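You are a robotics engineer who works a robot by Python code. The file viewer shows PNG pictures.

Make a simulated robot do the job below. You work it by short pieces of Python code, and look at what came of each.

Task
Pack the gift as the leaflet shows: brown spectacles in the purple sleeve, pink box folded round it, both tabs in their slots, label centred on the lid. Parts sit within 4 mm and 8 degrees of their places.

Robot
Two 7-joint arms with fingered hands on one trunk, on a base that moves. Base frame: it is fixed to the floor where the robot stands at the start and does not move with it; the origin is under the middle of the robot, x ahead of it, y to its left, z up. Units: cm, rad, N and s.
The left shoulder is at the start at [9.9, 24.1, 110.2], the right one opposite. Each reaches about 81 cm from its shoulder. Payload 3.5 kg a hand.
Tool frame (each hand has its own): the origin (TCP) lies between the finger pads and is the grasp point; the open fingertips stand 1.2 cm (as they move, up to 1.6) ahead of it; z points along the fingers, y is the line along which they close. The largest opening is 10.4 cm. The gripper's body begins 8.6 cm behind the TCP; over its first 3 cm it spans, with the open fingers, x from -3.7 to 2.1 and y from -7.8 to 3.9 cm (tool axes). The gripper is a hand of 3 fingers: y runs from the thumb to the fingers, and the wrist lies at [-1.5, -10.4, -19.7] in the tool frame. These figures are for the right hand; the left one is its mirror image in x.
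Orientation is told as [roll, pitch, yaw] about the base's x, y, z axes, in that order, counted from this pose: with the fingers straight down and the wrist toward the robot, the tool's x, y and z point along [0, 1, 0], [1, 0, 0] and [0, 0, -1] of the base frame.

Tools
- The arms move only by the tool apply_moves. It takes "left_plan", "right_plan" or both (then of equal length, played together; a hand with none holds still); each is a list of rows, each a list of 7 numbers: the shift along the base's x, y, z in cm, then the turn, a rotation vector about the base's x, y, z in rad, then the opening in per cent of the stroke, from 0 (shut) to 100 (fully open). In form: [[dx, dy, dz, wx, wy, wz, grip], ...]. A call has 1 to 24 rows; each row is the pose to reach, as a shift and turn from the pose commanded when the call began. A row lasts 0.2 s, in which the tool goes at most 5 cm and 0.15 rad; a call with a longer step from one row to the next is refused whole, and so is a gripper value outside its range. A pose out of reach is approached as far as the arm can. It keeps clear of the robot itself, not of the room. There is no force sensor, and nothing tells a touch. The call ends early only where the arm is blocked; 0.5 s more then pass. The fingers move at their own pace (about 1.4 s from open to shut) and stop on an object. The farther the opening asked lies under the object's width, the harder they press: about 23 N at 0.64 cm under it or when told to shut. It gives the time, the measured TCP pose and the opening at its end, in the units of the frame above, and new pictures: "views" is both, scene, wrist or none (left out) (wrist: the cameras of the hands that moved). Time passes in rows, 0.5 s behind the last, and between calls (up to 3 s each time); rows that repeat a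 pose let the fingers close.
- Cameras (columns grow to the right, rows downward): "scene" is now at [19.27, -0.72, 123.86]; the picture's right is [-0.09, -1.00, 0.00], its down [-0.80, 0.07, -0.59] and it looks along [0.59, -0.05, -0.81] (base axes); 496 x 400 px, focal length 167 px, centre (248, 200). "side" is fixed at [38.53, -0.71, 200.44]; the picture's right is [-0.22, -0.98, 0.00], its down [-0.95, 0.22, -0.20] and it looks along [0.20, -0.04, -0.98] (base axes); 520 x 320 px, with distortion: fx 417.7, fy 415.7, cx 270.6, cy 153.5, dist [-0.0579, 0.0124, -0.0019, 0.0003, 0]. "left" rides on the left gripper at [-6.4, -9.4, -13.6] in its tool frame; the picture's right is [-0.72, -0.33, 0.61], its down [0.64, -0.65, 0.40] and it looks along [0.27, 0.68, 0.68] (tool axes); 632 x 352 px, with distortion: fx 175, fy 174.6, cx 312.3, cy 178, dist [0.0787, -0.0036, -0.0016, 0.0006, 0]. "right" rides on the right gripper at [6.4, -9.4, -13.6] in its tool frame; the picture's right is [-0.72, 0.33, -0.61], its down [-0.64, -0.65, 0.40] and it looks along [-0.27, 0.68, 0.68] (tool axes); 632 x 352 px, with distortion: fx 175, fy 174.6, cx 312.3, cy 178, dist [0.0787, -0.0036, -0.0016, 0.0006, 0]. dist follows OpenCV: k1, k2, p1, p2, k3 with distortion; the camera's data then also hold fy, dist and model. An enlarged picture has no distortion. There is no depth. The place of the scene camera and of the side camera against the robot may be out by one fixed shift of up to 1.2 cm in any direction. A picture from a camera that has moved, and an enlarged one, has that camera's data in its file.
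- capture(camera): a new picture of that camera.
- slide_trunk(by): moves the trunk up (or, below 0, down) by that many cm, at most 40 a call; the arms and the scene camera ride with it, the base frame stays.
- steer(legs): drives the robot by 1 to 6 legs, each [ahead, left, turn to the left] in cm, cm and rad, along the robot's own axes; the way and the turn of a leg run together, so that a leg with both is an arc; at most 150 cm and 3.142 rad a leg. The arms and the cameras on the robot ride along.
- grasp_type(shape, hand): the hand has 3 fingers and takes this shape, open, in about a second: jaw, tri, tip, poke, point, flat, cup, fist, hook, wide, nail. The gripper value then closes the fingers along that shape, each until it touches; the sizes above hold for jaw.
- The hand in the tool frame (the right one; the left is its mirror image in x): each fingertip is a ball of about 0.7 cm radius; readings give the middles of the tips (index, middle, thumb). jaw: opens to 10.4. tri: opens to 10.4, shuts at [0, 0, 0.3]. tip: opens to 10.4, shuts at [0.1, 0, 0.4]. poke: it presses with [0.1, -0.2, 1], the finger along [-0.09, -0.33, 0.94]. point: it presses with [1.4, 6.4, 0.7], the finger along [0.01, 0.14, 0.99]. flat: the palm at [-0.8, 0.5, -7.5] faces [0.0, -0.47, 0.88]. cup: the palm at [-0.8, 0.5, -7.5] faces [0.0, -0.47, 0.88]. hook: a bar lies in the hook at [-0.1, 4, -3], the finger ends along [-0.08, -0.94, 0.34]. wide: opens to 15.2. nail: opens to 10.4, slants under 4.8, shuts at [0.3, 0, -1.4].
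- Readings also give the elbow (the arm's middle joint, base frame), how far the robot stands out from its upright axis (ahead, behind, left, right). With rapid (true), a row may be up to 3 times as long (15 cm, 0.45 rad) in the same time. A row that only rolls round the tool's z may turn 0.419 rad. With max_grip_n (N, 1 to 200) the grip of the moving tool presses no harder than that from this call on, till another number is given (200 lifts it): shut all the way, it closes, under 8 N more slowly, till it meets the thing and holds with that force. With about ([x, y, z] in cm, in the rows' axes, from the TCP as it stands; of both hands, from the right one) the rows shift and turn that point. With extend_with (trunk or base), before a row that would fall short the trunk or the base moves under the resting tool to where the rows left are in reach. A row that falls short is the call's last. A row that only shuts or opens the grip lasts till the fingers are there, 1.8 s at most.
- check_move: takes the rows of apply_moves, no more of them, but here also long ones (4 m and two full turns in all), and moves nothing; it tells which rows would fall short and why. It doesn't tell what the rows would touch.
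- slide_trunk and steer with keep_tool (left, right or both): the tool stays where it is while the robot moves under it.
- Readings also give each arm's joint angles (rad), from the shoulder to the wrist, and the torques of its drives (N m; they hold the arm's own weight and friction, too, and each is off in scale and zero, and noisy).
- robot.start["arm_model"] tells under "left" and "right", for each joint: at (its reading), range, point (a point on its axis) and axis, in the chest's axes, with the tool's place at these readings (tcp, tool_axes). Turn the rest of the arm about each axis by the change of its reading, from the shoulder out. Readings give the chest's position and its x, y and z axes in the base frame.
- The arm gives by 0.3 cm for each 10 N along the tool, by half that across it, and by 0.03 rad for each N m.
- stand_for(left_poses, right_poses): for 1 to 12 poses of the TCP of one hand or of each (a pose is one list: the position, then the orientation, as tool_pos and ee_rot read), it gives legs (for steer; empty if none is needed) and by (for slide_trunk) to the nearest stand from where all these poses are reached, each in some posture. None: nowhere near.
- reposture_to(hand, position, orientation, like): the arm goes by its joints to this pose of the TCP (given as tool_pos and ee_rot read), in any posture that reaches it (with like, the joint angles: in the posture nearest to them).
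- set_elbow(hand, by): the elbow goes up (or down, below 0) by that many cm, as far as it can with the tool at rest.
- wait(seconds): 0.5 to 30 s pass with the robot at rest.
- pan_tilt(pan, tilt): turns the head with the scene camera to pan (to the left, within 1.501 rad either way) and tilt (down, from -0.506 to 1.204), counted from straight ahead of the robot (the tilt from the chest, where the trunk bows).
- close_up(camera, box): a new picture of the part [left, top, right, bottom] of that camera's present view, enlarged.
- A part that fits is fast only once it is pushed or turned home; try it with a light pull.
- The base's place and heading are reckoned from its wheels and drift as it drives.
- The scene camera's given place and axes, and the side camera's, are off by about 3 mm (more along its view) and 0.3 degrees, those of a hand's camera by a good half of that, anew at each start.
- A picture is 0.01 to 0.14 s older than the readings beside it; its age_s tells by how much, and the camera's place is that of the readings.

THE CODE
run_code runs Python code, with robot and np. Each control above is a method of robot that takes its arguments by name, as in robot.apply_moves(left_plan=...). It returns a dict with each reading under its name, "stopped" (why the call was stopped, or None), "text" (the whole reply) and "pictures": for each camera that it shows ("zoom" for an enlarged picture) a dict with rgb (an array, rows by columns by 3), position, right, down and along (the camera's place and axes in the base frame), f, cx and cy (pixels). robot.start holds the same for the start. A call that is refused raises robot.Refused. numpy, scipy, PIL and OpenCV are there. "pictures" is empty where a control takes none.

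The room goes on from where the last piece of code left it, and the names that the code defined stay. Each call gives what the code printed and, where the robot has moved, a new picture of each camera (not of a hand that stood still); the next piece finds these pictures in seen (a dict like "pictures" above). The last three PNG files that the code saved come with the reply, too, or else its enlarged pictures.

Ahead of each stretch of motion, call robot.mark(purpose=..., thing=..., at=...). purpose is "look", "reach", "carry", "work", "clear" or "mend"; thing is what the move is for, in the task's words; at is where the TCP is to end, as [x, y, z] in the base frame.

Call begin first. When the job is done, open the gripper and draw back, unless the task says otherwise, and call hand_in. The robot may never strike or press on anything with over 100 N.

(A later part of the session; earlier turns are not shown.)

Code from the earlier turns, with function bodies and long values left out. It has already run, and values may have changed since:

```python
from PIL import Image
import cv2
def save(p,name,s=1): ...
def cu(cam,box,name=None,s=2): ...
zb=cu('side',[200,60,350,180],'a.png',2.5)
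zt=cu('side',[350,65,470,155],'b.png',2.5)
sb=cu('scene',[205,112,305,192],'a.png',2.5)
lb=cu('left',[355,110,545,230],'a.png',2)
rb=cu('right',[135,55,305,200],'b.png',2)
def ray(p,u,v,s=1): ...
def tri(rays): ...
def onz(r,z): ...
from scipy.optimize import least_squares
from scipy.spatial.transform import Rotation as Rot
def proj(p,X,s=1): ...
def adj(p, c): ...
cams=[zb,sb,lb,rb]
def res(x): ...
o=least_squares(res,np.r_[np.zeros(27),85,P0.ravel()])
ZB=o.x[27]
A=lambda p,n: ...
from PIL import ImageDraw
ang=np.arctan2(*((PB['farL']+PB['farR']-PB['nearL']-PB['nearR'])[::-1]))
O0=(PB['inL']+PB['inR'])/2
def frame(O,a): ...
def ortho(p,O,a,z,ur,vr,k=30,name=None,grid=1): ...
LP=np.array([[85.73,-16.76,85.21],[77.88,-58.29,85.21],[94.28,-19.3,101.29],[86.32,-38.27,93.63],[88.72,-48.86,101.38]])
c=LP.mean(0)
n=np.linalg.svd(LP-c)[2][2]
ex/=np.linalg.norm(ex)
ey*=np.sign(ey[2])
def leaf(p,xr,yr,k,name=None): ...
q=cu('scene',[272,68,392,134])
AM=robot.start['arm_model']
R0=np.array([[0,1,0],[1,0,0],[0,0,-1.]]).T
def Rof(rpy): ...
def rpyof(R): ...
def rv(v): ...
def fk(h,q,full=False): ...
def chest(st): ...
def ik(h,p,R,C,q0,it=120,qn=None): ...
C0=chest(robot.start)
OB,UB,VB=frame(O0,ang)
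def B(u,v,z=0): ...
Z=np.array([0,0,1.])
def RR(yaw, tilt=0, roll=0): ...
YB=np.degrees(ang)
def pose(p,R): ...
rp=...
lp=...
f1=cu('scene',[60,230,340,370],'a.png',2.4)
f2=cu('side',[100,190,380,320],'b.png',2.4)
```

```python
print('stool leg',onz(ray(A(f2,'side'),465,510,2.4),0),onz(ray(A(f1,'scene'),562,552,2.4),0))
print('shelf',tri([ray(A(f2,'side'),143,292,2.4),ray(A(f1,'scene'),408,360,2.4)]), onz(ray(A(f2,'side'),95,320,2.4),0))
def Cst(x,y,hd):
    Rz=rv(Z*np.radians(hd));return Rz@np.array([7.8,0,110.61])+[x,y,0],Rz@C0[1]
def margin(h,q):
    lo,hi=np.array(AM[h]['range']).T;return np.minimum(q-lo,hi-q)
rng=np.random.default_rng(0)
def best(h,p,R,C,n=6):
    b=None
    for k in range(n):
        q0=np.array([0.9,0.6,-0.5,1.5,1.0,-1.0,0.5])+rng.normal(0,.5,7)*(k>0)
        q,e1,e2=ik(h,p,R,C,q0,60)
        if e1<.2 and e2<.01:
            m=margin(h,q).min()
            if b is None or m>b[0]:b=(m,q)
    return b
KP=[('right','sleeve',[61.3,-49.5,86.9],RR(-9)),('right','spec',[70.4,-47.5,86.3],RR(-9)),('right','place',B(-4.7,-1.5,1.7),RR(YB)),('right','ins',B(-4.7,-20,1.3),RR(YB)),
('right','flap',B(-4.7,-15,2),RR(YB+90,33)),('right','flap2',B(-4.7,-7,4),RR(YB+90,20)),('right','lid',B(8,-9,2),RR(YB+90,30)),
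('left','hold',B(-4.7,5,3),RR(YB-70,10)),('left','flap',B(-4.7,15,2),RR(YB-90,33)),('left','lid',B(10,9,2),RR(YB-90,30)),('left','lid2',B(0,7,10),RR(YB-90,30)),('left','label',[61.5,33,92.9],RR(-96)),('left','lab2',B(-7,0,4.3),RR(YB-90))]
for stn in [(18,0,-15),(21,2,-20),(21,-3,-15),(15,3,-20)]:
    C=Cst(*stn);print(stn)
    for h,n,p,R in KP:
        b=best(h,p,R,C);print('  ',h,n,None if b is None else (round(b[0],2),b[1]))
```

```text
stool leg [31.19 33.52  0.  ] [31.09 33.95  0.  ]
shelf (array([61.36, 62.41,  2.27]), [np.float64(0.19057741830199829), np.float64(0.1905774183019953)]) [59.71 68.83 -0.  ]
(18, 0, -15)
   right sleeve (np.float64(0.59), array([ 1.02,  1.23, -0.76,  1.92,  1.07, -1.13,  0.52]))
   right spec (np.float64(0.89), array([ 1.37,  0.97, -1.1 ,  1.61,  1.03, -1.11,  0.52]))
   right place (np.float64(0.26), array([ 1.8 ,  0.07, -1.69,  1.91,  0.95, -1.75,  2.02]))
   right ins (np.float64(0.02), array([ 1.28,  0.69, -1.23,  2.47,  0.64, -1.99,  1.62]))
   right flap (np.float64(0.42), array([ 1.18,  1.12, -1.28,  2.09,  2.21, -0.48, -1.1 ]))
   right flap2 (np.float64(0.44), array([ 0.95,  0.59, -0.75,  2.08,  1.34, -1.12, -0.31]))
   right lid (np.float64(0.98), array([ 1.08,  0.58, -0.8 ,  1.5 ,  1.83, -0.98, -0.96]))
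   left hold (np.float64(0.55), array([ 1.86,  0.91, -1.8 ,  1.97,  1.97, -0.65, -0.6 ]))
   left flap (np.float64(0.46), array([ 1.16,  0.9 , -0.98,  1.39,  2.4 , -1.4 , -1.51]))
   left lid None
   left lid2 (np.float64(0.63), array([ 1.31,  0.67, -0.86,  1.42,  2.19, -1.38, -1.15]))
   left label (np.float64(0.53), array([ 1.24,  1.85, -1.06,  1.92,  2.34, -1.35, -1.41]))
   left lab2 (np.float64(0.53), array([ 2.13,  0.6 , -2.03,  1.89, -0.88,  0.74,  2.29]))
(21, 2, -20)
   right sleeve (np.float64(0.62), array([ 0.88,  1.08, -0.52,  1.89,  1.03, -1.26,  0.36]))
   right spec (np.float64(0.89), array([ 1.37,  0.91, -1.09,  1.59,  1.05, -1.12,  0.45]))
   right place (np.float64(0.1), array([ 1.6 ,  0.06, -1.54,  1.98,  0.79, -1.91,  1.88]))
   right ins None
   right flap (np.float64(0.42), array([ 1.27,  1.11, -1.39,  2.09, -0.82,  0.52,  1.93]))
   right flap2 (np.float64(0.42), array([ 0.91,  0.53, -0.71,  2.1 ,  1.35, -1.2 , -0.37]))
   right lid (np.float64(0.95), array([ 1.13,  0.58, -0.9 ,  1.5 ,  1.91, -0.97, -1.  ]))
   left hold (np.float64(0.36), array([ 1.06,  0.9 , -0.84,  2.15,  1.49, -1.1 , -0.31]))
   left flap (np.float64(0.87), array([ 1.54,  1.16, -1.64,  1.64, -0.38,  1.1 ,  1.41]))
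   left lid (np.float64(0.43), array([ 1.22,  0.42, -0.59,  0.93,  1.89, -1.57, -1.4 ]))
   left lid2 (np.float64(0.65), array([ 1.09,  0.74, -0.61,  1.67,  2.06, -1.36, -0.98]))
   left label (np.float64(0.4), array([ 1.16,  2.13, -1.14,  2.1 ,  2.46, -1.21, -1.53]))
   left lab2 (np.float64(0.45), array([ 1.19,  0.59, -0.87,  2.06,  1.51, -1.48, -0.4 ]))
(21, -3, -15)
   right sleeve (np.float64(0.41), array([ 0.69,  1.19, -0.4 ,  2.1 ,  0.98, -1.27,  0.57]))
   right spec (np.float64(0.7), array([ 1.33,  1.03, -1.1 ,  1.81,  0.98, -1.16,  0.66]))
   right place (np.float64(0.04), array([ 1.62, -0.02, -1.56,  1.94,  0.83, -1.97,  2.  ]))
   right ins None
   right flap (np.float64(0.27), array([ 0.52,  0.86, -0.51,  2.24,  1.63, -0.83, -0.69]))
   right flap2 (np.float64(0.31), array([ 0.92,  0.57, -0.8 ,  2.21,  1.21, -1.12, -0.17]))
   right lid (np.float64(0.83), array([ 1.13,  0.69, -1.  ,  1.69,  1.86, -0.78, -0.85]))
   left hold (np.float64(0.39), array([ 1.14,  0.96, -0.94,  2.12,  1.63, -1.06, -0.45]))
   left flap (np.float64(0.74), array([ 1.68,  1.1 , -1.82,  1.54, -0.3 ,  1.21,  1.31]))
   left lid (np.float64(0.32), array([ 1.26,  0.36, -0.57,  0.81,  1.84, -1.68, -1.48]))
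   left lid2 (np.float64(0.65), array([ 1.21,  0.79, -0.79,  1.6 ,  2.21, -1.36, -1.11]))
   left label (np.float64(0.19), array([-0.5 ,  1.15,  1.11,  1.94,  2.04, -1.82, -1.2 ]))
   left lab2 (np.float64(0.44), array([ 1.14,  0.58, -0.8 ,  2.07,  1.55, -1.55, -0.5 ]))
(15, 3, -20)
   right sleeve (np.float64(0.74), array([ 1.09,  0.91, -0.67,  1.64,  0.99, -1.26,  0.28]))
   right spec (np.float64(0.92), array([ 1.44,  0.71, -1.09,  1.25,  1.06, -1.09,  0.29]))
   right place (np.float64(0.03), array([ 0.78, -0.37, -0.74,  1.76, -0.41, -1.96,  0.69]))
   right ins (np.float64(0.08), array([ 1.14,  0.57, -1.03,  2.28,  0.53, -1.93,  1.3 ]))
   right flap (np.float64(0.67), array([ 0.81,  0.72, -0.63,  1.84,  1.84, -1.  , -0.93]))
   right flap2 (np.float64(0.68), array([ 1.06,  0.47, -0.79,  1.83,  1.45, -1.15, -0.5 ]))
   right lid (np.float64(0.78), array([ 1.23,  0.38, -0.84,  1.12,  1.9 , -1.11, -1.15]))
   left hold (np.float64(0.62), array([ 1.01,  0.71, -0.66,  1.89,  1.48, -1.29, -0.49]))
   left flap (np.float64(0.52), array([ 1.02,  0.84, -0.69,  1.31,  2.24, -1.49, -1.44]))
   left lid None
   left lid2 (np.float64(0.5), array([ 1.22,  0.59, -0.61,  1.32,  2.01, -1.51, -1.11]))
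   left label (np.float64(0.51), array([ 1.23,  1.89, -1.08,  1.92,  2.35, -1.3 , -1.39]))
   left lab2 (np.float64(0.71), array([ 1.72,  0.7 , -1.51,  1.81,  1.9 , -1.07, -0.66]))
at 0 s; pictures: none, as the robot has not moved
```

```python
KP=[('right','sleeve',[61.3,-49.5,86.9],RR(-9)),('right','spec',[70.4,-47.5,86.3],RR(-9)),('right','place',B(-4.7,-1.5,1.7),RR(YB)),('right','ins',B(-4.7,-20,1.3),RR(YB)),('right','ins2',B(-4.7,-11,1.3),RR(YB)),
('right','flap',B(-4.7,-15,2),RR(YB+90,33)),('right','lid',B(8,-8,2),RR(YB+90,30)),('right','lid2',B(2,-3,8),RR(YB+90,20)),('right','front',B(-10,-4,3),RR(YB+30,0)),
('left','hold',B(-4.7,5,3),RR(YB-70,10)),('left','flap',B(-4.7,15,2),RR(YB-90,33)),('left','lid',B(7,8,2),RR(YB-90,30)),('left','lid2',B(2,3,8),RR(YB-90,20)),('left','label',[61.5,33,92.9],RR(-96)),('left','lab2',B(-7,0,4.3),RR(YB-90))]
for stn in [(12,2,-18),(10,0,-12),(13,4,-12),(14,4,-5)]:
    C=Cst(*stn);print(stn)
    for h,n,p,R in KP:
        b=best(h,p,R,C);print('  ',h,n,None if b is None else (round(b[0],2),b[1]))
```

```text
(12, 2, -18)
   right sleeve (np.float64(0.86), array([ 1.28,  0.96, -0.94,  1.58,  1.06, -1.15,  0.36]))
   right spec (np.float64(1.03), array([ 1.6 ,  0.7 , -1.35,  1.15,  1.19, -0.98,  0.34]))
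   right place (np.float64(0.16), array([ 1.45,  0.  , -1.34,  1.65,  0.57, -1.84,  1.52]))
   right ins (np.float64(0.3), array([ 1.53,  0.65, -1.44,  2.2 ,  0.74, -1.7 ,  1.58]))
   right ins2 (np.float64(0.06), array([ 1.25,  0.26, -1.15,  1.97,  0.46, -1.95,  1.37]))
   right flap (np.float64(0.74), array([ 0.79,  0.62, -0.54,  1.77,  1.75, -1.08, -0.91]))
   right lid (np.float64(0.75), array([ 1.35,  0.35, -1.03,  0.97,  2.08, -1.03, -1.24]))
   right lid2 (np.float64(0.75), array([ 1.47,  0.35, -1.1 ,  1.34,  1.76, -0.99, -0.67]))
   right front (np.float64(0.38), array([ 1.48,  0.24, -1.36,  2.02,  0.73, -1.63,  1.23]))
   left hold (np.float64(0.78), array([ 1.78,  0.87, -1.7 ,  1.73,  2.07, -0.75, -0.76]))
   left flap (np.float64(0.59), array([ 1.54,  0.83, -1.55,  1.05, -0.39,  1.41,  1.38]))
   left lid None
   left lid2 (np.float64(0.53), array([ 1.46,  0.43, -0.91,  1.03,  1.97, -1.48, -1.2 ]))
   left label (np.float64(0.44), array([ 0.7 ,  1.82, -0.61,  1.76,  2.42, -1.29, -1.47]))
   left lab2 (np.float64(0.66), array([ 1.46,  0.58, -1.13,  1.65,  1.73, -1.35, -0.73]))
(10, 0, -12)
   right sleeve (np.float64(0.84), array([ 1.17,  1.07, -0.84,  1.66,  1.04, -1.16,  0.43]))
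   right spec (np.float64(0.82), array([ 1.32,  0.73, -0.84,  1.25,  0.92, -1.18,  0.3 ]))
   right place (np.float64(0.08), array([ 1.34,  0.02, -1.19,  1.64,  0.42, -1.92,  1.43]))
   right ins (np.float64(0.11), array([ 1.23,  0.64, -1.1 ,  2.22,  0.58, -1.9 ,  1.43]))
   right ins2 (np.float64(0.1), array([ 1.38,  0.36, -1.27,  1.98,  0.59, -1.9 ,  1.55]))
   right flap (np.float64(0.68), array([ 0.74,  0.7 , -0.5 ,  1.83,  1.74, -1.  , -0.87]))
   right lid (np.float64(0.73), array([ 1.17,  0.33, -0.6 ,  1.06,  1.69, -1.17, -1.11]))
   right lid2 (np.float64(0.85), array([ 1.45,  0.45, -1.08,  1.39,  1.72, -0.97, -0.61]))
   right front (np.float64(0.28), array([ 1.38,  0.26, -1.24,  2.02,  0.64, -1.73,  1.19]))
   left hold (np.float64(0.75), array([ 1.27,  0.58, -0.9 ,  1.53,  1.65, -1.26, -0.74]))
   left flap (np.float64(0.2), array([ 1.35,  0.43, -0.71,  0.6 ,  2.02, -1.81, -1.66]))
   left lid None
   left lid2 (np.float64(0.39), array([ 1.58,  0.17, -0.88,  0.58,  1.9 , -1.62, -1.42]))
   left label (np.float64(0.48), array([ 1.63,  1.45, -1.31,  1.57,  2.18, -1.52, -1.34]))
   left lab2 (np.float64(0.58), array([ 1.48,  0.43, -1.11,  1.45,  1.73, -1.43, -0.87]))
(13, 4, -12)
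   right sleeve (np.float64(0.84), array([ 0.98,  1.14, -0.61,  1.66,  1.09, -1.17,  0.3 ]))
   right spec (np.float64(0.95), array([ 1.41,  0.91, -1.08,  1.3 ,  1.12, -1.06,  0.3 ]))
   right place (np.float64(0.1), array([ 1.44,  0.22, -1.32,  1.86,  0.61, -1.91,  1.6 ]))
   right ins (np.float64(0.04), array([ 0.94,  0.68, -0.77,  2.35,  0.48, -1.97,  1.2 ]))
   right ins2 (np.float64(0.07), array([ 1.31,  0.51, -1.2 ,  2.15,  0.59, -1.93,  1.52]))
   right flap (np.float64(0.63), array([ 0.54,  0.61, -0.15,  1.88,  1.68, -1.26, -0.9 ]))
   right lid (np.float64(0.9), array([ 1.19,  0.56, -0.81,  1.19,  1.96, -1.07, -1.14]))
   right lid2 (np.float64(0.84), array([ 1.24,  0.49, -0.77,  1.54,  1.56, -1.17, -0.59]))
   right front (np.float64(0.32), array([ 1.5 ,  0.45, -1.37,  2.2 ,  0.76, -1.65,  1.32]))
   left hold (np.float64(0.89), array([ 1.53,  0.63, -1.34,  1.62,  1.81, -0.95, -0.64]))
   left flap (np.float64(0.6), array([ 1.58,  0.62, -1.61,  0.95, -0.37,  1.4 ,  1.38]))
   left lid None
   left lid2 (np.float64(0.65), array([ 1.69,  0.25, -1.41,  0.81, -0.77,  1.33,  1.77]))
   left label (np.float64(0.55), array([ 1.06,  1.48, -0.7 ,  1.79,  2.14, -1.46, -1.17]))
   left lab2 (np.float64(0.52), array([ 1.39,  0.3 , -1.  ,  1.51,  1.58, -1.48, -0.74]))
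(14, 4, -5)
   right sleeve (np.float64(0.73), array([ 0.37,  1.34, -0.06,  1.78,  1.16, -1.09,  0.33]))
   right spec (np.float64(1.02), array([ 1.38,  1.2 , -1.15,  1.48,  1.19, -0.98,  0.38]))
   right place (np.float64(0.06), array([ 1.48,  0.4 , -1.37,  2.04,  0.7 , -1.95,  1.76]))
   right ins (np.float64(0.02), array([ 0.78,  0.86, -0.62,  2.49,  0.53, -1.99,  1.28]))
   right ins2 (np.float64(0.04), array([ 0.48, -0.36, -0.2 ,  2.32, -0.67, -1.94,  0.09]))
   right flap (np.float64(0.5), array([ 0.3 ,  0.63,  0.14,  2.01,  1.7 , -1.31, -0.89]))
   right lid (np.float64(0.85), array([ 0.92,  0.66, -0.44,  1.42,  1.78, -1.16, -1.02]))
   right lid2 (np.float64(0.77), array([ 1.1 ,  0.68, -0.61,  1.74,  1.54, -1.18, -0.51]))
   right front (np.float64(0.15), array([ 1.78,  0.63, -1.65,  2.36,  0.85, -1.53,  1.6 ]))
   left hold (np.float64(0.76), array([ 1.34,  0.35, -1.04,  1.5 ,  1.58, -1.2 , -0.65]))
   left flap (np.float64(0.44), array([ 1.43,  0.35, -1.15,  0.76,  2.35, -1.57, -1.63]))
   left lid None
   left lid2 (np.float64(0.3), array([ 1.6 , -0.1 , -0.85,  0.47,  1.81, -1.57, -1.41]))
   left label (np.float64(0.42), array([ 1.16,  1.21, -0.68,  1.75,  1.99, -1.59, -1.07]))
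   left lab2 (np.float64(0.6), array([ 1.62,  0.2 , -1.35,  1.37,  1.83, -1.27, -0.84]))
at 0 s; pictures: none, as the robot has not moved
```

```python
def Cst2(x,y,hd,z):
    Rz=rv(Z*np.radians(hd));return np.array([x,y,z]),Rz
for stn in [(21,2,-20,118),(22,2,-20,124),(21,0,-24,121)]:
    C=Cst2(*stn);print(stn)
    for h,n,p,R in KP:
        b=best(h,p,R,C);print('  ',h,n,None if b is None else (round(b[0],2),b[1]))
```

```text
(21, 2, -20, 118)
   right sleeve (np.float64(1.01), array([ 0.86,  0.9 , -0.86,  1.46,  1.  , -1.  ,  0.24]))
   right spec (np.float64(0.98), array([ 1.06,  0.58, -0.94,  1.01,  0.97, -0.96,  0.12]))
   right place (np.float64(0.34), array([ 1.17,  0.08, -1.52,  1.67,  0.52, -1.67,  1.62]))
   right ins (np.float64(0.36), array([ 1.2 ,  0.71, -1.59,  2.15,  0.54, -1.52,  1.6 ]))
   right ins2 (np.float64(0.27), array([ 0.96,  0.37, -1.32,  1.96,  0.38, -1.73,  1.44]))
   right flap (np.float64(0.9), array([ 0.47,  0.59, -0.56,  1.61,  1.82, -1.09, -1.2 ]))
   right lid (np.float64(0.64), array([ 1.  ,  0.24, -0.87,  0.74,  1.99, -1.13, -1.48]))
   right lid2 (np.float64(0.81), array([ 1.21,  0.41, -1.3 ,  1.31,  1.93, -0.83, -0.89]))
   right front (np.float64(0.49), array([ 1.17,  0.32, -1.54,  2.03,  0.58, -1.45,  1.27]))
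   left hold (np.float64(0.78), array([ 0.71,  0.66, -0.76,  1.74,  1.43, -1.14, -0.65]))
   left flap (np.float64(0.48), array([ 0.77,  0.67, -0.7 ,  1.04,  2.14, -1.53, -1.63]))
   left lid None
   left lid2 (np.float64(0.71), array([ 1.2 ,  0.51, -1.2 ,  1.09,  2.15, -1.23, -1.33]))
   left label (np.float64(0.54), array([ 0.75,  1.8 , -1.09,  1.89,  2.33, -1.07, -1.5 ]))
   left lab2 (np.float64(0.85), array([ 1.14,  0.59, -1.26,  1.67,  1.64, -1.16, -0.74]))
(22, 2, -20, 124)
   right sleeve (np.float64(1.12), array([ 0.8 ,  0.9 , -0.96,  1.39,  0.98, -0.83,  0.25]))
   right spec (np.float64(0.9), array([ 0.9 ,  0.51, -0.76,  0.94,  0.86, -0.89,  0.01]))
   right place (np.float64(0.35), array([ 0.56, -0.05, -1.02,  1.61, -0.13, -1.66,  1.1 ]))
   right ins (np.float64(0.44), array([ 0.66,  0.65, -1.17,  2.08,  0.23, -1.54,  1.3 ]))
   right ins2 (np.float64(0.35), array([ 0.62,  0.32, -1.13,  1.89,  0.09, -1.66,  1.23]))
   right flap (np.float64(0.93), array([ 0.39,  0.55, -0.56,  1.49,  1.83, -1.08, -1.38]))
   right lid (np.float64(0.48), array([ 0.94,  0.14, -0.76,  0.51,  1.92, -1.18, -1.69]))
   right lid2 (np.float64(0.68), array([ 0.85,  0.27, -0.85,  1.27,  1.53, -1.06, -0.96]))
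   right front (np.float64(0.52), array([ 0.71,  0.29, -1.25,  1.97,  0.26, -1.49,  0.95]))
   left hold (np.float64(0.84), array([ 0.61,  0.64, -0.8 ,  1.67,  1.39, -1.04, -0.75]))
   left flap (np.float64(0.52), array([ 0.76,  0.63, -0.83,  0.89,  2.2 , -1.49, -1.82]))
   left lid None
   left lid2 (np.float64(0.64), array([ 0.92,  0.37, -0.77,  1.05,  1.76, -1.37, -1.35]))
   left label (np.float64(0.64), array([ 1.01,  1.73, -1.48,  1.87, -0.89,  0.96,  1.58]))
   left lab2 (np.float64(0.89), array([ 1.07,  0.58, -1.35,  1.62,  1.6 , -1.04, -0.8 ]))
(21, 0, -24, 121)
   right sleeve (np.float64(1.11), array([ 0.97,  0.8 , -1.1 ,  1.39,  0.99, -0.89,  0.31]))
   right spec (np.float64(0.83), array([ 1.07,  0.43, -1.01,  0.88,  0.96, -0.88,  0.1 ]))
   right place (np.float64(0.35), array([ 1.18, -0.06, -1.64,  1.51,  0.54, -1.56,  1.65]))
   right ins (np.float64(0.4), array([ 0.82,  0.52, -1.26,  2.04,  0.32, -1.6 ,  1.32]))
   right ins2 (np.float64(0.3), array([ 0.43, -0.  , -0.84,  1.83, -0.17, -1.7 ,  0.84]))
   right flap (np.float64(0.94), array([ 0.59,  0.55, -0.82,  1.49,  1.92, -0.97, -1.31]))
   right lid (np.float64(0.27), array([ 1.06, -0.05, -0.6 ,  0.3 ,  1.73, -1.24, -1.71]))
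   right lid2 (np.float64(0.66), array([ 1.26,  0.26, -1.49,  1.16,  2.11, -0.74, -1.04]))
   right front (np.float64(0.58), array([ 1.05,  0.19, -1.52,  1.9 ,  0.48, -1.43,  1.19]))
   left hold (np.float64(0.72), array([ 0.96,  0.96, -1.27,  1.79,  1.69, -0.73, -0.71]))
   left flap (np.float64(0.53), array([ 0.69,  0.81, -0.78,  1.05,  2.28, -1.47, -1.76]))
   left lid None
   left lid2 (np.float64(0.79), array([ 1.04,  0.64, -1.06,  1.21,  2.07, -1.22, -1.33]))
   left label (np.float64(0.43), array([-0.71,  1.03,  0.83,  1.86,  1.83, -1.58, -1.32]))
   left lab2 (np.float64(0.66), array([ 0.78,  0.62, -0.86,  1.76,  1.42, -1.35, -0.77]))
at 0 s; pictures: none, as the robot has not moved
```

```python
robot.mark(purpose='reach',thing='purple sleeve',at=[61.3,-49.5,86.9])
r=robot.slide_trunk(by=9);print(r['text'])
r=robot.steer(legs=[[21.5,3.3,-0.30]]);print(r['text']);ST=r
```

```text
t: 1.7
left_tool_pos: [52.95, 6.24, 134.42]
left_ee_rot: [0.0, 0.006, 0.003]
left_gripper_width: 10.38
left_shape: jaw
left_fingertips: [[-0.59, 5.82, 0.29], [1.06, 5.93, 0.4], [0.0, -5.91, 0.2]]
left_joint angles: [2.168, 0.099, -0.932, 1.091, 1.082, -2.009, 0.82]
left_joint torques: [10.78, 0.96, 5.21, -0.3, -0.13, 0.19, -0.19]
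left_elbow: [33.43, 24.83, 134.05]
right_tool_pos: [43.57, -28.07, 121.42]
right_ee_rot: [0.0, 0.003, 0.0]
right_gripper_width: 10.37
right_shape: jaw
right_fingertips: [[0.59, 5.87, 0.24], [-1.16, 5.86, 0.38], [-0.01, -5.9, 0.13]]
right_joint angles: [1.712, 0.965, -0.702, 2.068, 1.398, -2.007, 0.908]
right_joint torques: [9.56, -0.96, 4.14, -1.41, -0.32, 0.39, 0.06]
right_elbow: [25.47, -47.97, 121.43]
trunk travel left (down, up): [-29.0, 46.4]
robot x, y, heading: [0.23, -0.09, -0.003]
stands out: [60.5, 24.0, 32.5, 55.5]
chest position: [5.12, 0.04, 119.42]
chest axes: [[0.9905, 0.0, -0.1373], [0.0, 1.0, 0.0001], [0.1373, -0.0001, 0.9905]]
head pan, tilt: [-0.091, 0.941]
t: 3.9
left_tool_pos: [73.42, -9.16, 134.61]
left_ee_rot: [0.0, 0.002, -0.292]
left_gripper_width: 10.36
left_shape: jaw
left_fingertips: [[-0.59, 5.82, 0.29], [1.06, 5.93, 0.4], [0.0, -5.91, 0.2]]
left_joint angles: [2.171, 0.099, -0.93, 1.089, 1.084, -2.011, 0.82]
left_joint torques: [10.61, 1.0, 4.65, 0.2, -0.27, 0.32, -0.11]
left_elbow: [60.24, 14.34, 134.41]
right_tool_pos: [54.66, -39.24, 121.6]
right_ee_rot: [0.0, 0.004, -0.291]
right_gripper_width: 10.37
right_shape: jaw
right_fingertips: [[0.59, 5.87, 0.24], [-1.16, 5.86, 0.38], [-0.01, -5.9, 0.13]]
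right_joint angles: [1.714, 0.965, -0.7, 2.068, 1.398, -2.009, 0.909]
right_joint torques: [9.19, -0.78, 3.71, -1.35, -0.4, 0.52, 0.02]
right_elbow: [32.03, -53.05, 121.71]
trunk travel left (down, up): [-28.9, 46.5]
robot x, y, heading: [21.28, 0.07, -0.292]
stands out: [60.3, 24.0, 32.5, 55.5]
chest position: [25.79, -1.23, 119.55]
chest axes: [[0.9488, -0.2849, -0.1362], [0.2876, 0.9578, 0.0], [0.1304, -0.0391, 0.9907]]
head pan, tilt: [-0.091, 0.941]
at 4 s; pictures: scene, right, left, side
```

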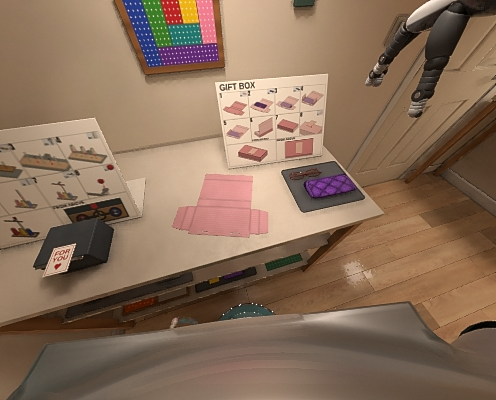

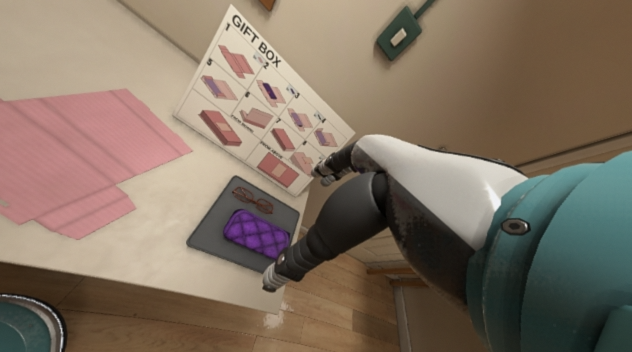

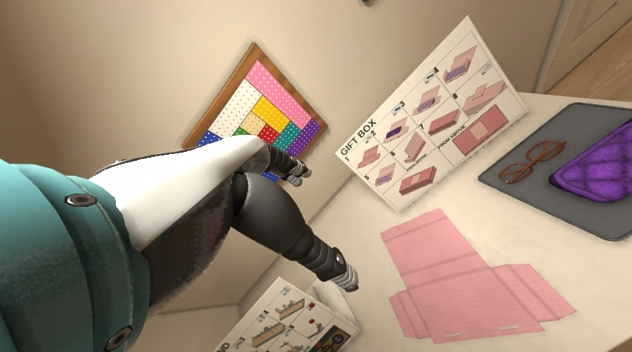

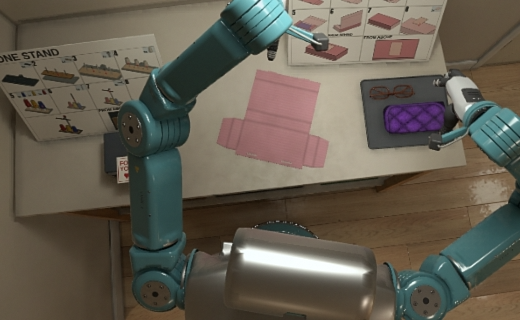

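```python
from scipy.ndimage import map_coordinates, gaussian_filter
sb2=cu('scene',[165,160,280,250],'a.png',2);lb2=cu('left',[375,195,590,352],'b.png',2);rb2=cu('right',[0,80,200,250],'c.png',2)
def segs(d):
    hw,far,near,fo=d
    S=[((far,-3),(far,3)),((far,7),(far,9)),((far,-7),(far,-9)),((near,-9),(near,9))]
    for s in (1,-1):
        S+=[((.8,s*hw),(15.4,s*hw)),((-1.3,s*fo),(-8,s*fo))]
    return S
def segpts(d):
    P=[];T=[]
    for a,b in segs(d):
        a=np.array(a,float);b=np.array(b,float);n=max(3,int(round(np.linalg.norm(b-a)*1.5)))
        for t in np.linspace(0,1,n):P.append(a+(b-a)*t);T.append((b-a)/np.linalg.norm(b-a))
    return np.array(P),np.array(T)
def w3(P,b): # b: x,y,yaw,z
    c,s=np.cos(b[2]),np.sin(b[2]);return np.c_[b[0]+P[:,0]*c-P[:,1]*s,b[1]+P[:,0]*s+P[:,1]*c,np.full(len(P),b[3])]
def pink(p):
    im=np.asarray(p['rgb']).astype(float);return gaussian_filter(im[...,0]-im[...,1],.6)
def findedges(p,q,b,d,rng_=8):
    P,T=segpts(d);uv=proj(q,w3(P,b));t=proj(q,w3(P+.1*T,b))-uv;t/=np.linalg.norm(t,axis=1)[:,None];n=np.c_[-t[:,1],t[:,0]]
    G=pink(p);out=[];H,W=G.shape;ss=np.arange(-rng_,rng_+.01,.25)
    for i in range(len(P)):
        xy=uv[i]+ss[:,None]*n[i]
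        if xy.min()<2 or xy[:,0].max()>W-2 or xy[:,1].max()>H-2:continue
        pr=np.mean([map_coordinates(G,[xy[:,1]-.5+k*t[i,1],xy[:,0]-.5+k*t[i,0]],order=1) for k in (-2,-1,0,1,2)],0)
        g=np.abs(gaussian_filter(pr,2,order=1));j=g.argmax()
        if g[j]<1.2 or j<4 or j>len(ss)-5:continue
        w=g[j-4:j+5]**2;out.append((i,*(uv[i]+n[i]*(ss[j-4:j+5]@w/w.sum())),*n[i]))
    return np.array(out)
D0=[9.63,16.0,-10.45,15.6];b0=[O0[0],O0[1],ang,ZB]
def adjc(p,c,sh=np.zeros(3)):
    M=np.array([p['right'],p['down'],p['along']]).T;return adj(p,np.r_[M@c[:3]+sh,c[3:]])
def odo(p,e):
    q=dict(p);Rz=rv(Z*e[2]);c=np.array([64,-7,0]);q['position']=Rz@(p['position']-c)+c+[e[0],e[1],0]
    for k in('right','down','along'):q[k]=Rz@p[k]
    return q
views=[(zb,0,1),(sb,1,1),(lb,2,1),(rb,3,1),(sb2,1,2),(lb2,2,2),(rb2,3,2)]
def camof(x,p,i,ep):
    q=adjc(p,x[3+6*i:9+6*i],(x[:3] if i<2 else np.zeros(3))+(x[38:41] if (i==1 and ep==2) else 0))
    return odo(q,x[27:30]) if ep==1 else q
x=np.zeros(41);x[:3]=o.x[:3];x[30:34]=b0;x[34:38]=D0
for i in range(4):
    M=np.array([cams[i]['right'],cams[i]['down'],cams[i]['along']]);x[3+6*i:9+6*i]=np.r_[M@o.x[3+6*i:6+6*i],o.x[6+6*i:9+6*i]]
def res2(x):
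    r=[];P,T=segpts(D0);P=P.copy()
    d=x[34:38];P2=P.copy()
    P2[:,0]=np.where(np.isclose(P[:,0],D0[1]),d[1],np.where(np.isclose(P[:,0],D0[2]),d[2],P[:,0]));a=abs(P[:,1]);sg=np.sign(P[:,1])
    P2[:,1]=np.where(np.isclose(a,D0[0]),sg*d[0],np.where(np.isclose(a,D0[3]),sg*d[3],P[:,1]))
    X=w3(P2,x[30:34])
    for (p,i,ep),E in zip(views,EE):
        uv=proj(camof(x,p,i,ep),X[E[:,0].astype(int)]);r+=list(((uv-E[:,1:3])*E[:,3:5]).sum(1)/1.5)
    for i in range(4):
        k=1 if i<2 else .6;r+=list(x[3+6*i:6+6*i]/(.2*k))+list(x[6+6*i:9+6*i]/(.0035*k))
    r+=list(x[:3]/.7)+list(x[27:30]/[1,1,.03])+list(x[38:41]/[.3,.3,.05])+[(x[35]+x[36]-5.55)/.01]
    return np.array(r)
for rg in (14,6,3):
    EE=[findedges(p,camof(x,p,i,ep),x[30:34],D0,rg) for p,i,ep in views]
    oo=least_squares(res2,x,loss='soft_l1');x=oo.x
    print([len(e) for e in EE],oo.cost,'shift',x[:3],'odo',x[27:30]*[1,1,57.3],'blank',x[30:34]*[1,1,57.3,1],x[34:38],x[38:41])
print(x[3:27].reshape(4,6)*[1,1,1,57,57,57]);cov=np.linalg.inv(oo.jac.T@oo.jac);print(np.sqrt(np.diag(cov))[30:34]);XC=x.copy()
```

```text
[106, 106, 106, 106, 106, 106, 81] 305.07285144584586 shift [-1.06  0.18  0.75] odo [-0.35  0.4   0.19] blank [ 67.96  -8.78 -25.74  84.83] [  9.66  16.07 -10.52  15.65] [0.05 0.21 0.02]
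[105, 106, 106, 106, 106, 106, 80] 12.046527197284306 shift [-1.07  0.2   0.79] odo [-0.37  0.41  0.18] blank [ 67.95  -8.75 -25.76  84.78] [  9.67  16.1  -10.55  15.67] [0.05 0.22 0.02]
[105, 106, 106, 106, 106, 106, 80] 11.687497007770553 shift [-1.07  0.2   0.78] odo [-0.36  0.41  0.19] blank [ 67.94  -8.76 -25.75  84.81] [  9.66  16.09 -10.54  15.66] [0.06 0.22 0.02]
[[-0.01 -0.01 -0.01 -0.02 -0.04  0.06]
 [-0.    0.05 -0.08  0.09  0.07  0.16]
 [ 0.06  0.1   0.06 -0.05 -0.03  0.11]
 [ 0.15 -0.06 -0.02  0.01  0.05 -0.27]]
[0.15 0.17 0.   0.24]
at 4 s; pictures: a.png, b.png, c.png
```

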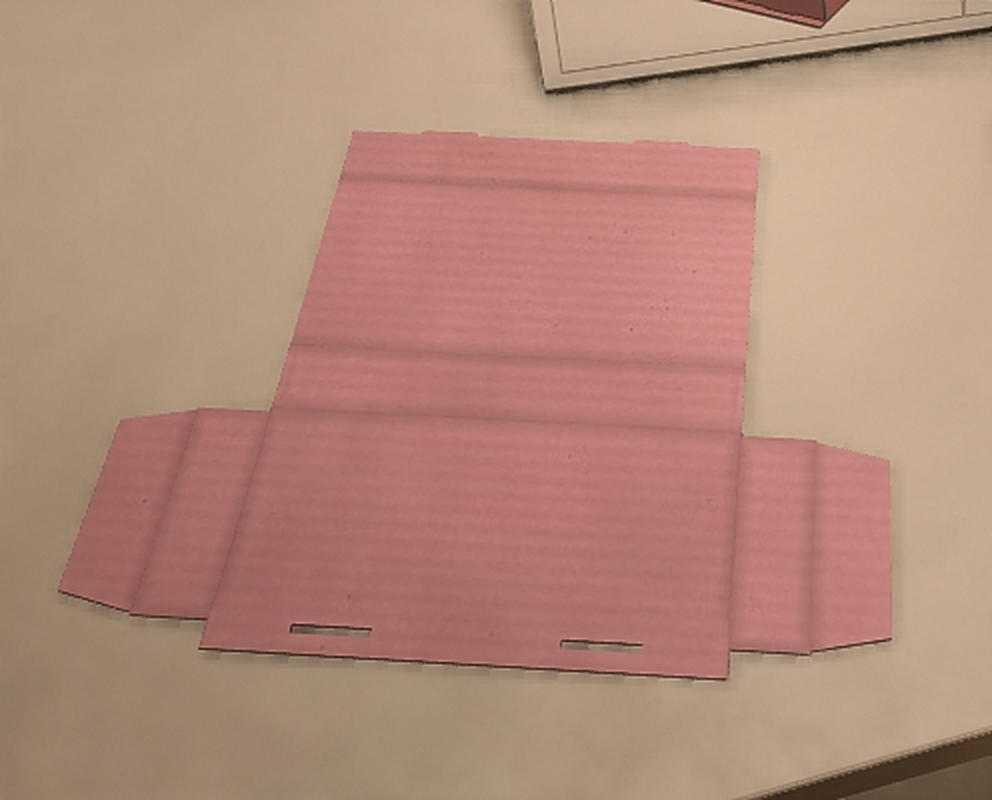

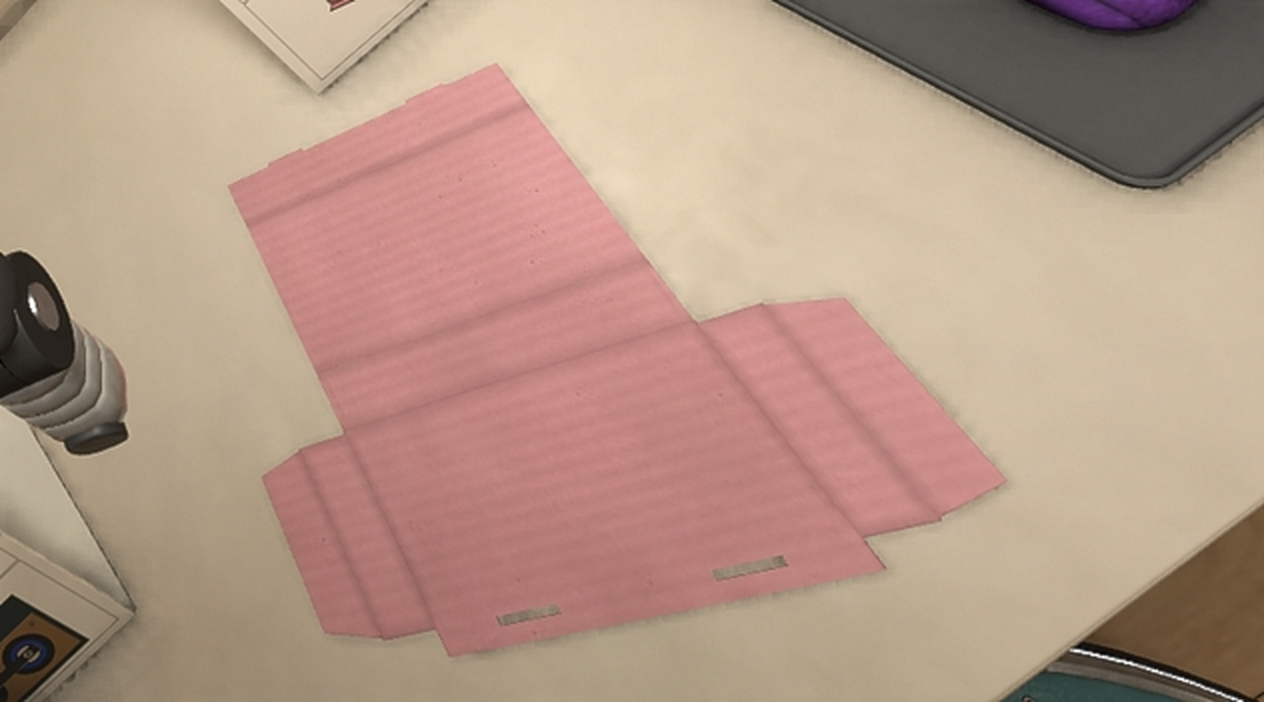

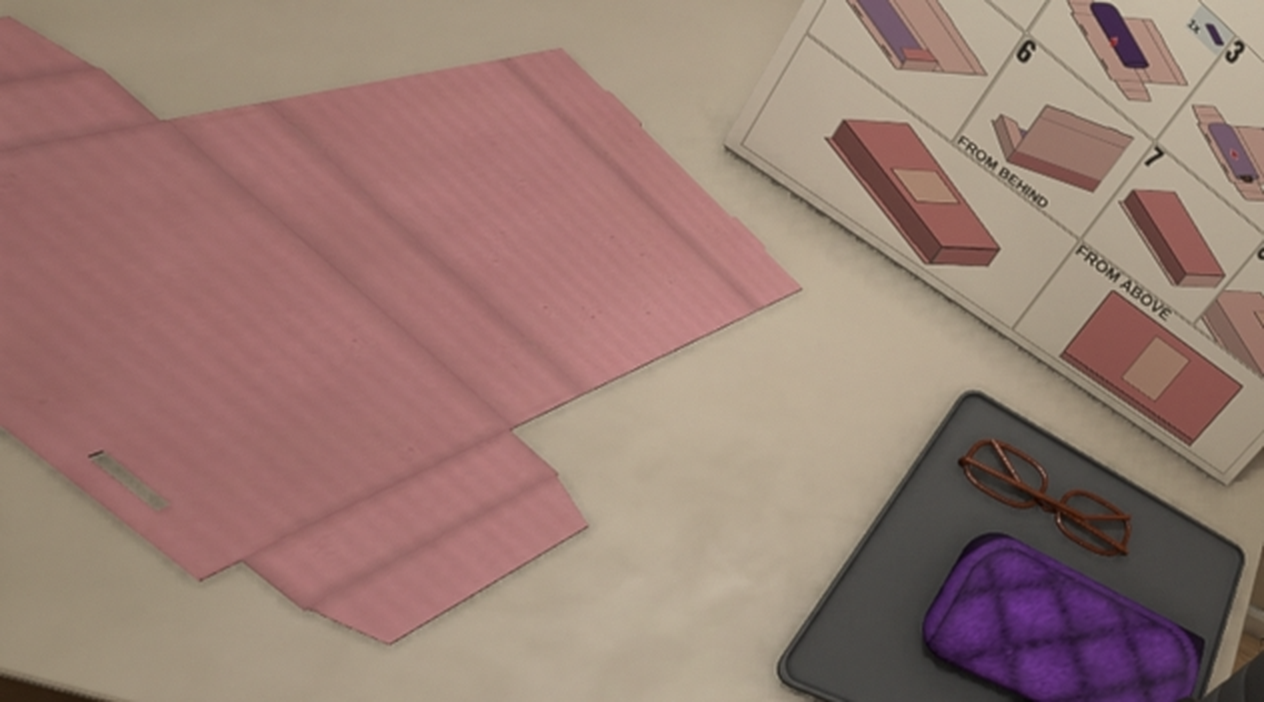

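```python
CI={'side':0,'scene':1,'left':2,'right':3}
def K(p,n): return camof(XC,p,CI[n],1 if n=='side' else 2)
def shot(n,box,name=None,s=2): return K(cu(n,box,name,s),n)
def setblank(b):
    global OB,UB,VB,ZB,YB,BL
    BL=np.array(b,float);OB,UB,VB=frame(b[:2],b[2]);ZB=b[3];YB=np.degrees(b[2])
setblank(XC[30:34])
def toB(X): X=np.array(X)-OB;return np.array([X@UB,X@VB,X[...,2]-ZB]).T
def meas(st,h): return np.array(st[h+'_tool_pos'],float),Rof(st[h+'_ee_rot'])
CMD={h:list(meas(ST,h))+[100.] for h in('left','right')}
def logR(R): return Rot.from_matrix(R).as_rotvec()
def path(h,wps,v=4.2,w=.135):
    # wps: (p,R,grip[,rows]); None keeps the last value
    p,R,g=CMD[h];out=[]
    for wp in wps:
        p2=p if wp[0] is None else np.array(wp[0],float);R2=R if wp[1] is None else wp[1];g2=g if wp[2] is None else wp[2]
        dr=logR(R2@R.T);n=max(1,int(np.ceil(np.linalg.norm(p2-p)/v)),int(np.ceil(np.linalg.norm(dr)/w)),wp[3] if len(wp)>3 else 1)
        for t in np.arange(1,n+1)/n: out.append((p+(p2-p)*t,rv(dr*t)@R,g+(g2-g)*t))
        p,R,g=p2,R2,g2
    return out
def bez(h,ctrl,R2,g2=None,n=None,v=4.2,w=.135,rend=1.):
    # one flowing curve from the commanded pose through control points, turning on the way
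    p,R,g=CMD[h];g2=g if g2 is None else g2;P=np.array([p]+[np.array(c,float) for c in ctrl]);t=np.linspace(0,1,200)
    from scipy.special import comb
    m=len(P)-1;Cv=sum(comb(m,i)*((1-t)**(m-i)*t**i)[:,None]*P[i] for i in range(m+1));s=np.r_[0,np.cumsum(np.linalg.norm(np.diff(Cv,axis=0),axis=1))]
    dr=logR(R2@R.T);n=max(n or 1,int(np.ceil(s[-1]/v)),int(np.ceil(np.linalg.norm(dr)/w/rend)));out=[]
    for k in np.arange(1,n+1)/n:
        kk=min(1,k/rend);out.append((np.array([np.interp(k*s[-1],s,Cv[:,j]) for j in range(3)]),rv(dr*kk)@R,g+(g2-g)*kk))
    return out
def rows(h,P):
    p,R,g=CMD[h];return [[float(a) for a in np.r_[q-p,logR(Q@R.T),np.clip(gg,0,100)]] for q,Q,gg in P]
def report(r,hs):
    print('t',r['t'],'stopped',r['stopped'])
    for h in hs:
        p,R=meas(r,h);print(h,'tcp',p,'inB',toB(p),'err',p-CMD[h][0],'roterr',np.degrees(logR(R@CMD[h][1].T)),'w',r[h+'_gripper_width'],'\n  tips',r[h+'_fingertips'],'\n  q',r[h+'_joint angles'],'tau',r[h+'_joint torques'],'elbow',r[h+'_elbow'])
def go(left=None,right=None,quiet=False,**kw):
    global ST
    PP={h:list(P) for h,P in(('left',left),('right',right)) if P};n=max(len(P) for P in PP.values())
    for P in PP.values():P+=[P[-1]]*(n-len(P))
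    for i in range(0,n,24):
        r=robot.apply_moves(**{h+'_plan':rows(h,P[i:i+24]) for h,P in PP.items()},**kw);ST=r
        for h,P in PP.items():CMD[h]=list(P[i:i+24][-1])
        if r['stopped']:
            print('STOPPED',r['text'])
            for h in PP:CMD[h][:2]=meas(r,h)
            break
    if not quiet:report(r,PP)
    return r
def chk(left=None,right=None):
    PP={h:list(P) for h,P in(('left',left),('right',right)) if P};n=max(len(P) for P in PP.values())
    for P in PP.values():P+=[P[-1]]*(n-len(P))
    idx=np.unique(np.round(np.linspace(0,n-1,min(n,24))).astype(int))
    r=robot.check_move(**{h+'_plan':rows(h,[P[i] for i in idx]) for h,P in PP.items()});print(n,'rows;',r['text']);return r
t_sd=K(zt,'side');t_sc=shot('scene',[278,150,372,218]);t_r=shot('right',[180,165,310,280])
OS=[61.3,-47.8];aS=np.radians(-9)
I=[ortho(p,OS,aS,86.05,(-6,13),(-11,11),28) for p in(t_sd,t_sc,t_r)]
W=Image.new('RGB',(I[0].width*2,I[0].height*2));[W.paste(im,((i%2)*im.width,(i//2)*im.height)) for i,im in enumerate(I)];W.save('a.png')
```

```text
at 4 s; pictures: a.png
```

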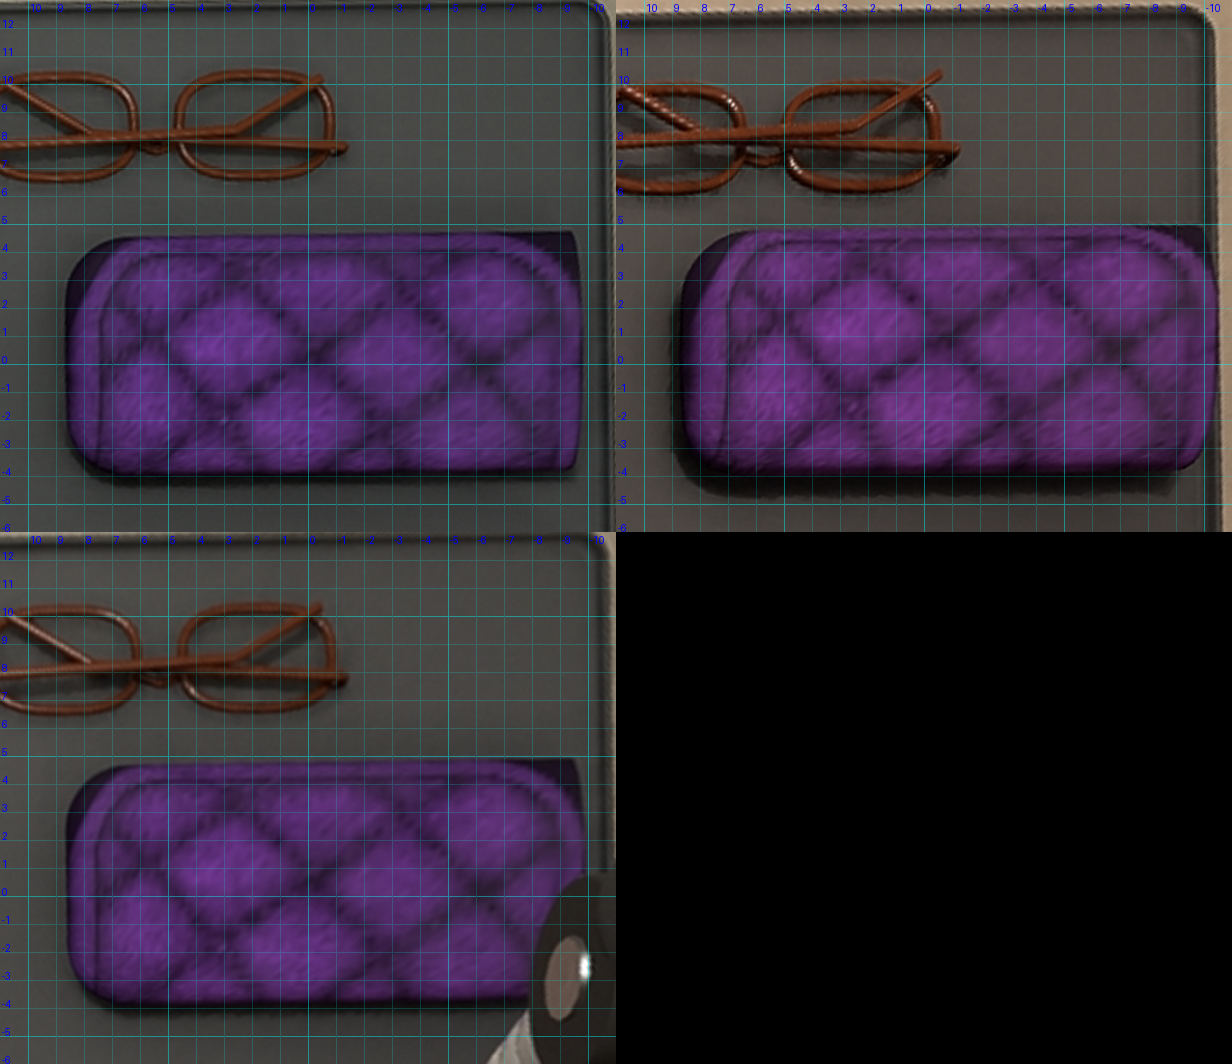

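```python
SC=np.array([61.62,-48.2,0]);YS=-8.2;_,US,VS=frame(SC,np.radians(YS))
G=SC-1.55*VS+[0,0,86.6]
P=bez('right',[G+[0,0,20],G+[0,0,5.5]],RR(YS),93)
chk(right=P+[(G,RR(YS),93),(G+[0,0,6],RR(YS),93),(B(-4.7,-1.55,7),RR(YB),93),(B(-4.7,-1.55,1.8),RR(YB),93)])
robot.mark(purpose='reach',thing='purple sleeve',at=list(G))
r=go(right=P)
t_r2=shot('right',[130,70,420,300],'a.png')
ortho(t_r2,SC,np.radians(YS),86.05,(-6,13),(-11,14),40,'b.png');
```

```text
12 rows; every row is in reach
right fingertips at the last pose, as now bent (base frame): [[68.6, -10.0, 86.3], [67.9, -11.6, 86.2], [57.8, -5.5, 86.4]]
t 5.9 stopped None
right tcp [ 61.59 -49.79  92.17] inB [ 12.1  -39.72   7.36] err [ 0.19 -0.06  0.07] roterr [0.13 0.1  0.12] w 9.37 
  tips [[0.61, 5.49, 0.39], [-1.09, 5.6, 0.42], [0.0, -5.62, 0.19]] 
  q [1.065, 1.223, -1.031, 1.841, 1.059, -0.97, 0.504] tau [9.06, 4.8, 5.78, 0.91, -0.1, 0.56, 0.04] elbow [23.62, -54.32, 113.25]
at 6 s; pictures: scene, right, side, a.png, b.png
```

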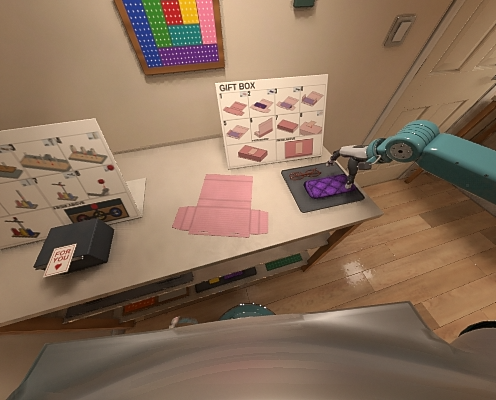

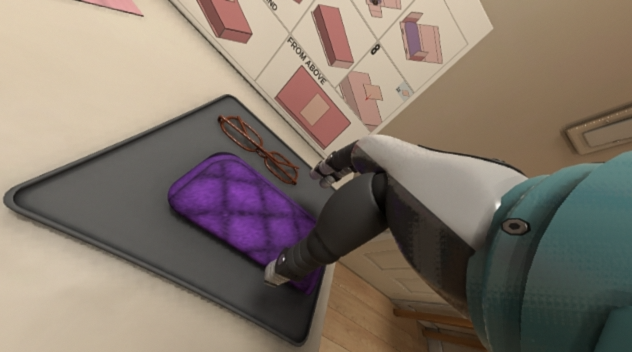

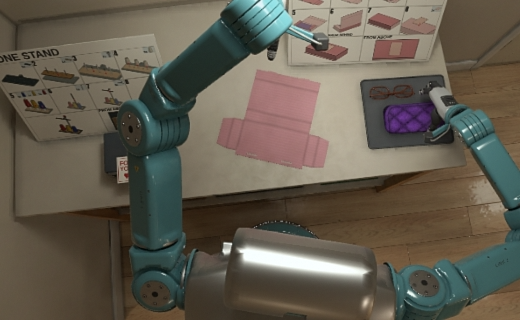

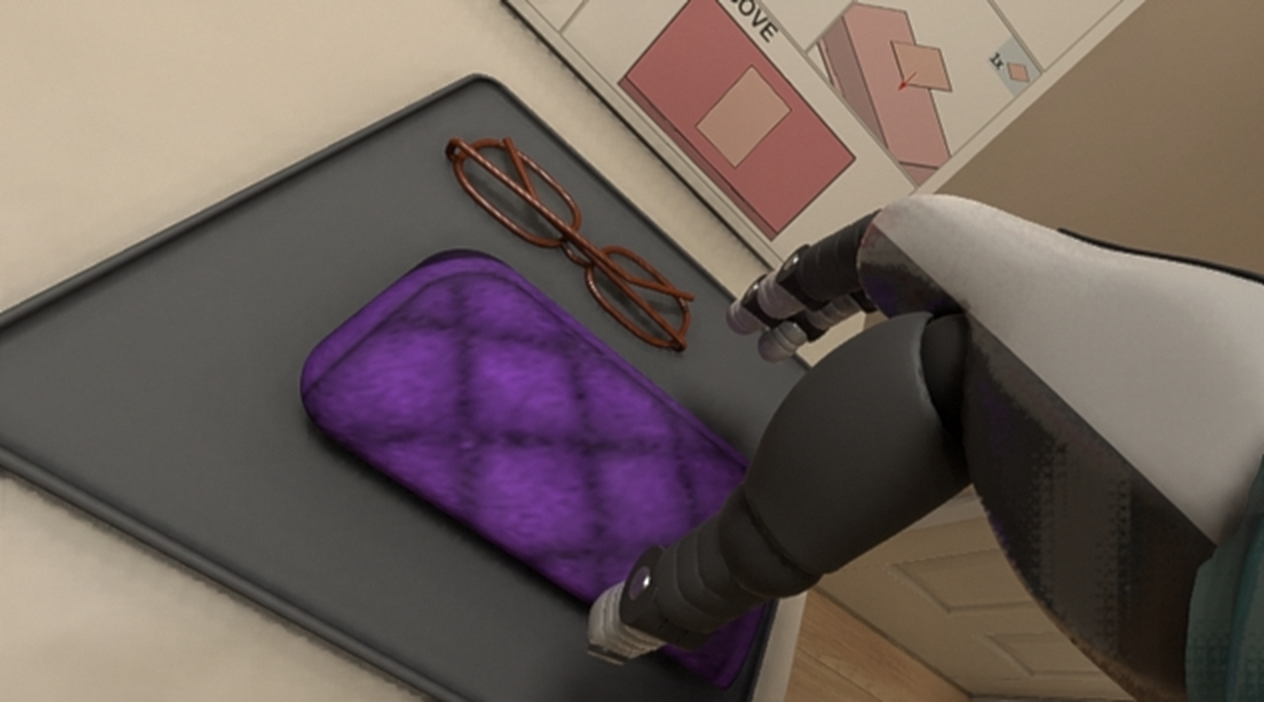

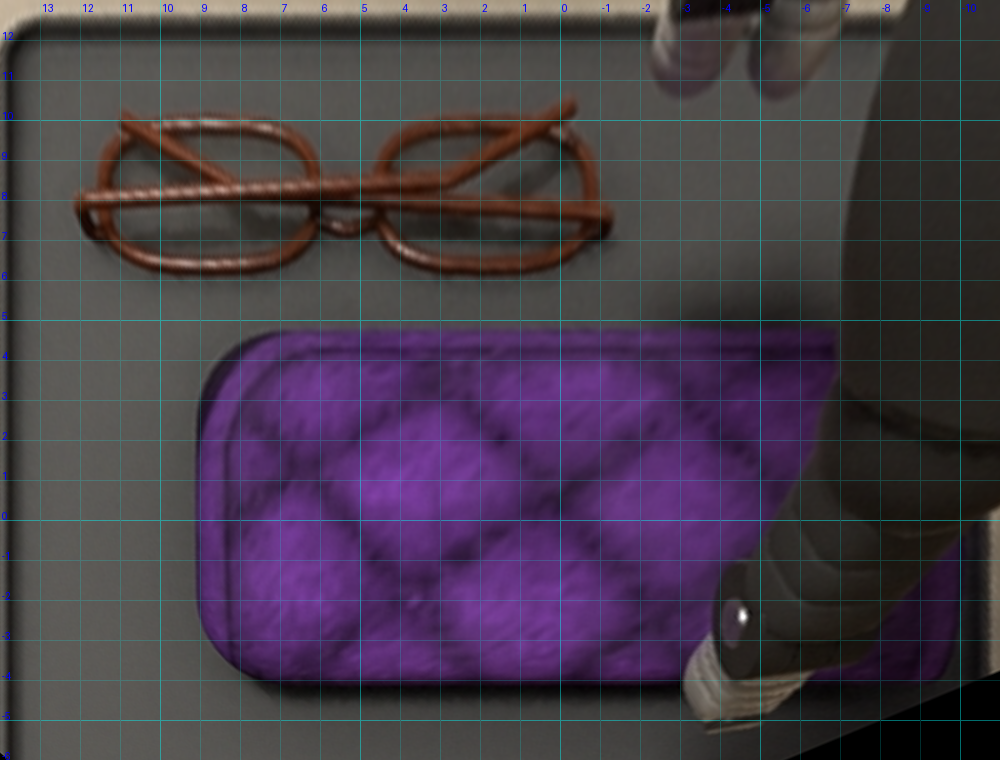

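```python
def tips(st,h):
    p,R=meas(st,h);return p+np.array(st[h+'_fingertips'])@R.T
def draw(p,name,s=2,pts=(),balls=(),lines=()):
    im=Image.fromarray(np.asarray(p['rgb']).astype(np.uint8));im=im.resize((int(im.width*s),int(im.height*s)),Image.LANCZOS);d=ImageDraw.Draw(im)
    for X in pts:
        u,v=proj(p,X,s)[0];d.line([(u-5,v),(u+5,v)],fill=(0,255,0));d.line([(u,v-5),(u,v+5)],fill=(0,255,0))
    for X in balls:
        w=X-p['position'];w/=np.linalg.norm(w);a=np.cross(w,[.3,.2,1]);a/=np.linalg.norm(a);b=np.cross(w,a);t=np.linspace(0,6.3,30)[:,None]
        d.line([tuple(q) for q in proj(p,X+.7*(a*np.cos(t)+b*np.sin(t)),s)],fill=(0,255,255))
    for L in lines: d.line([tuple(q) for q in proj(p,np.array(L),s)],fill=(255,255,0))
    if name:im.save(name)
    return im
q=shot('right',[200,135,380,305]);draw(q,'a.png',2,balls=tips(ST,'right'))
q2=shot('scene',[285,135,385,215]);draw(q2,'b.png',2.4,balls=tips(ST,'right'))
I=[ortho(p,SC,np.radians(YS),85.1,(4,14),(-3,15),50) for p in(t_sd,t_r,t_r2,q2)]
def mont(I,name,nc=2):
    W=Image.new('RGB',(I[0].width*nc,I[0].height*((len(I)+nc-1)//nc)));[W.paste(im,((i%nc)*I[0].width,(i//nc)*I[0].height)) for i,im in enumerate(I)];W.save(name)
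mont(I,'c.png')
```

```text
at 6 s; pictures: a.png, b.png, c.png
```

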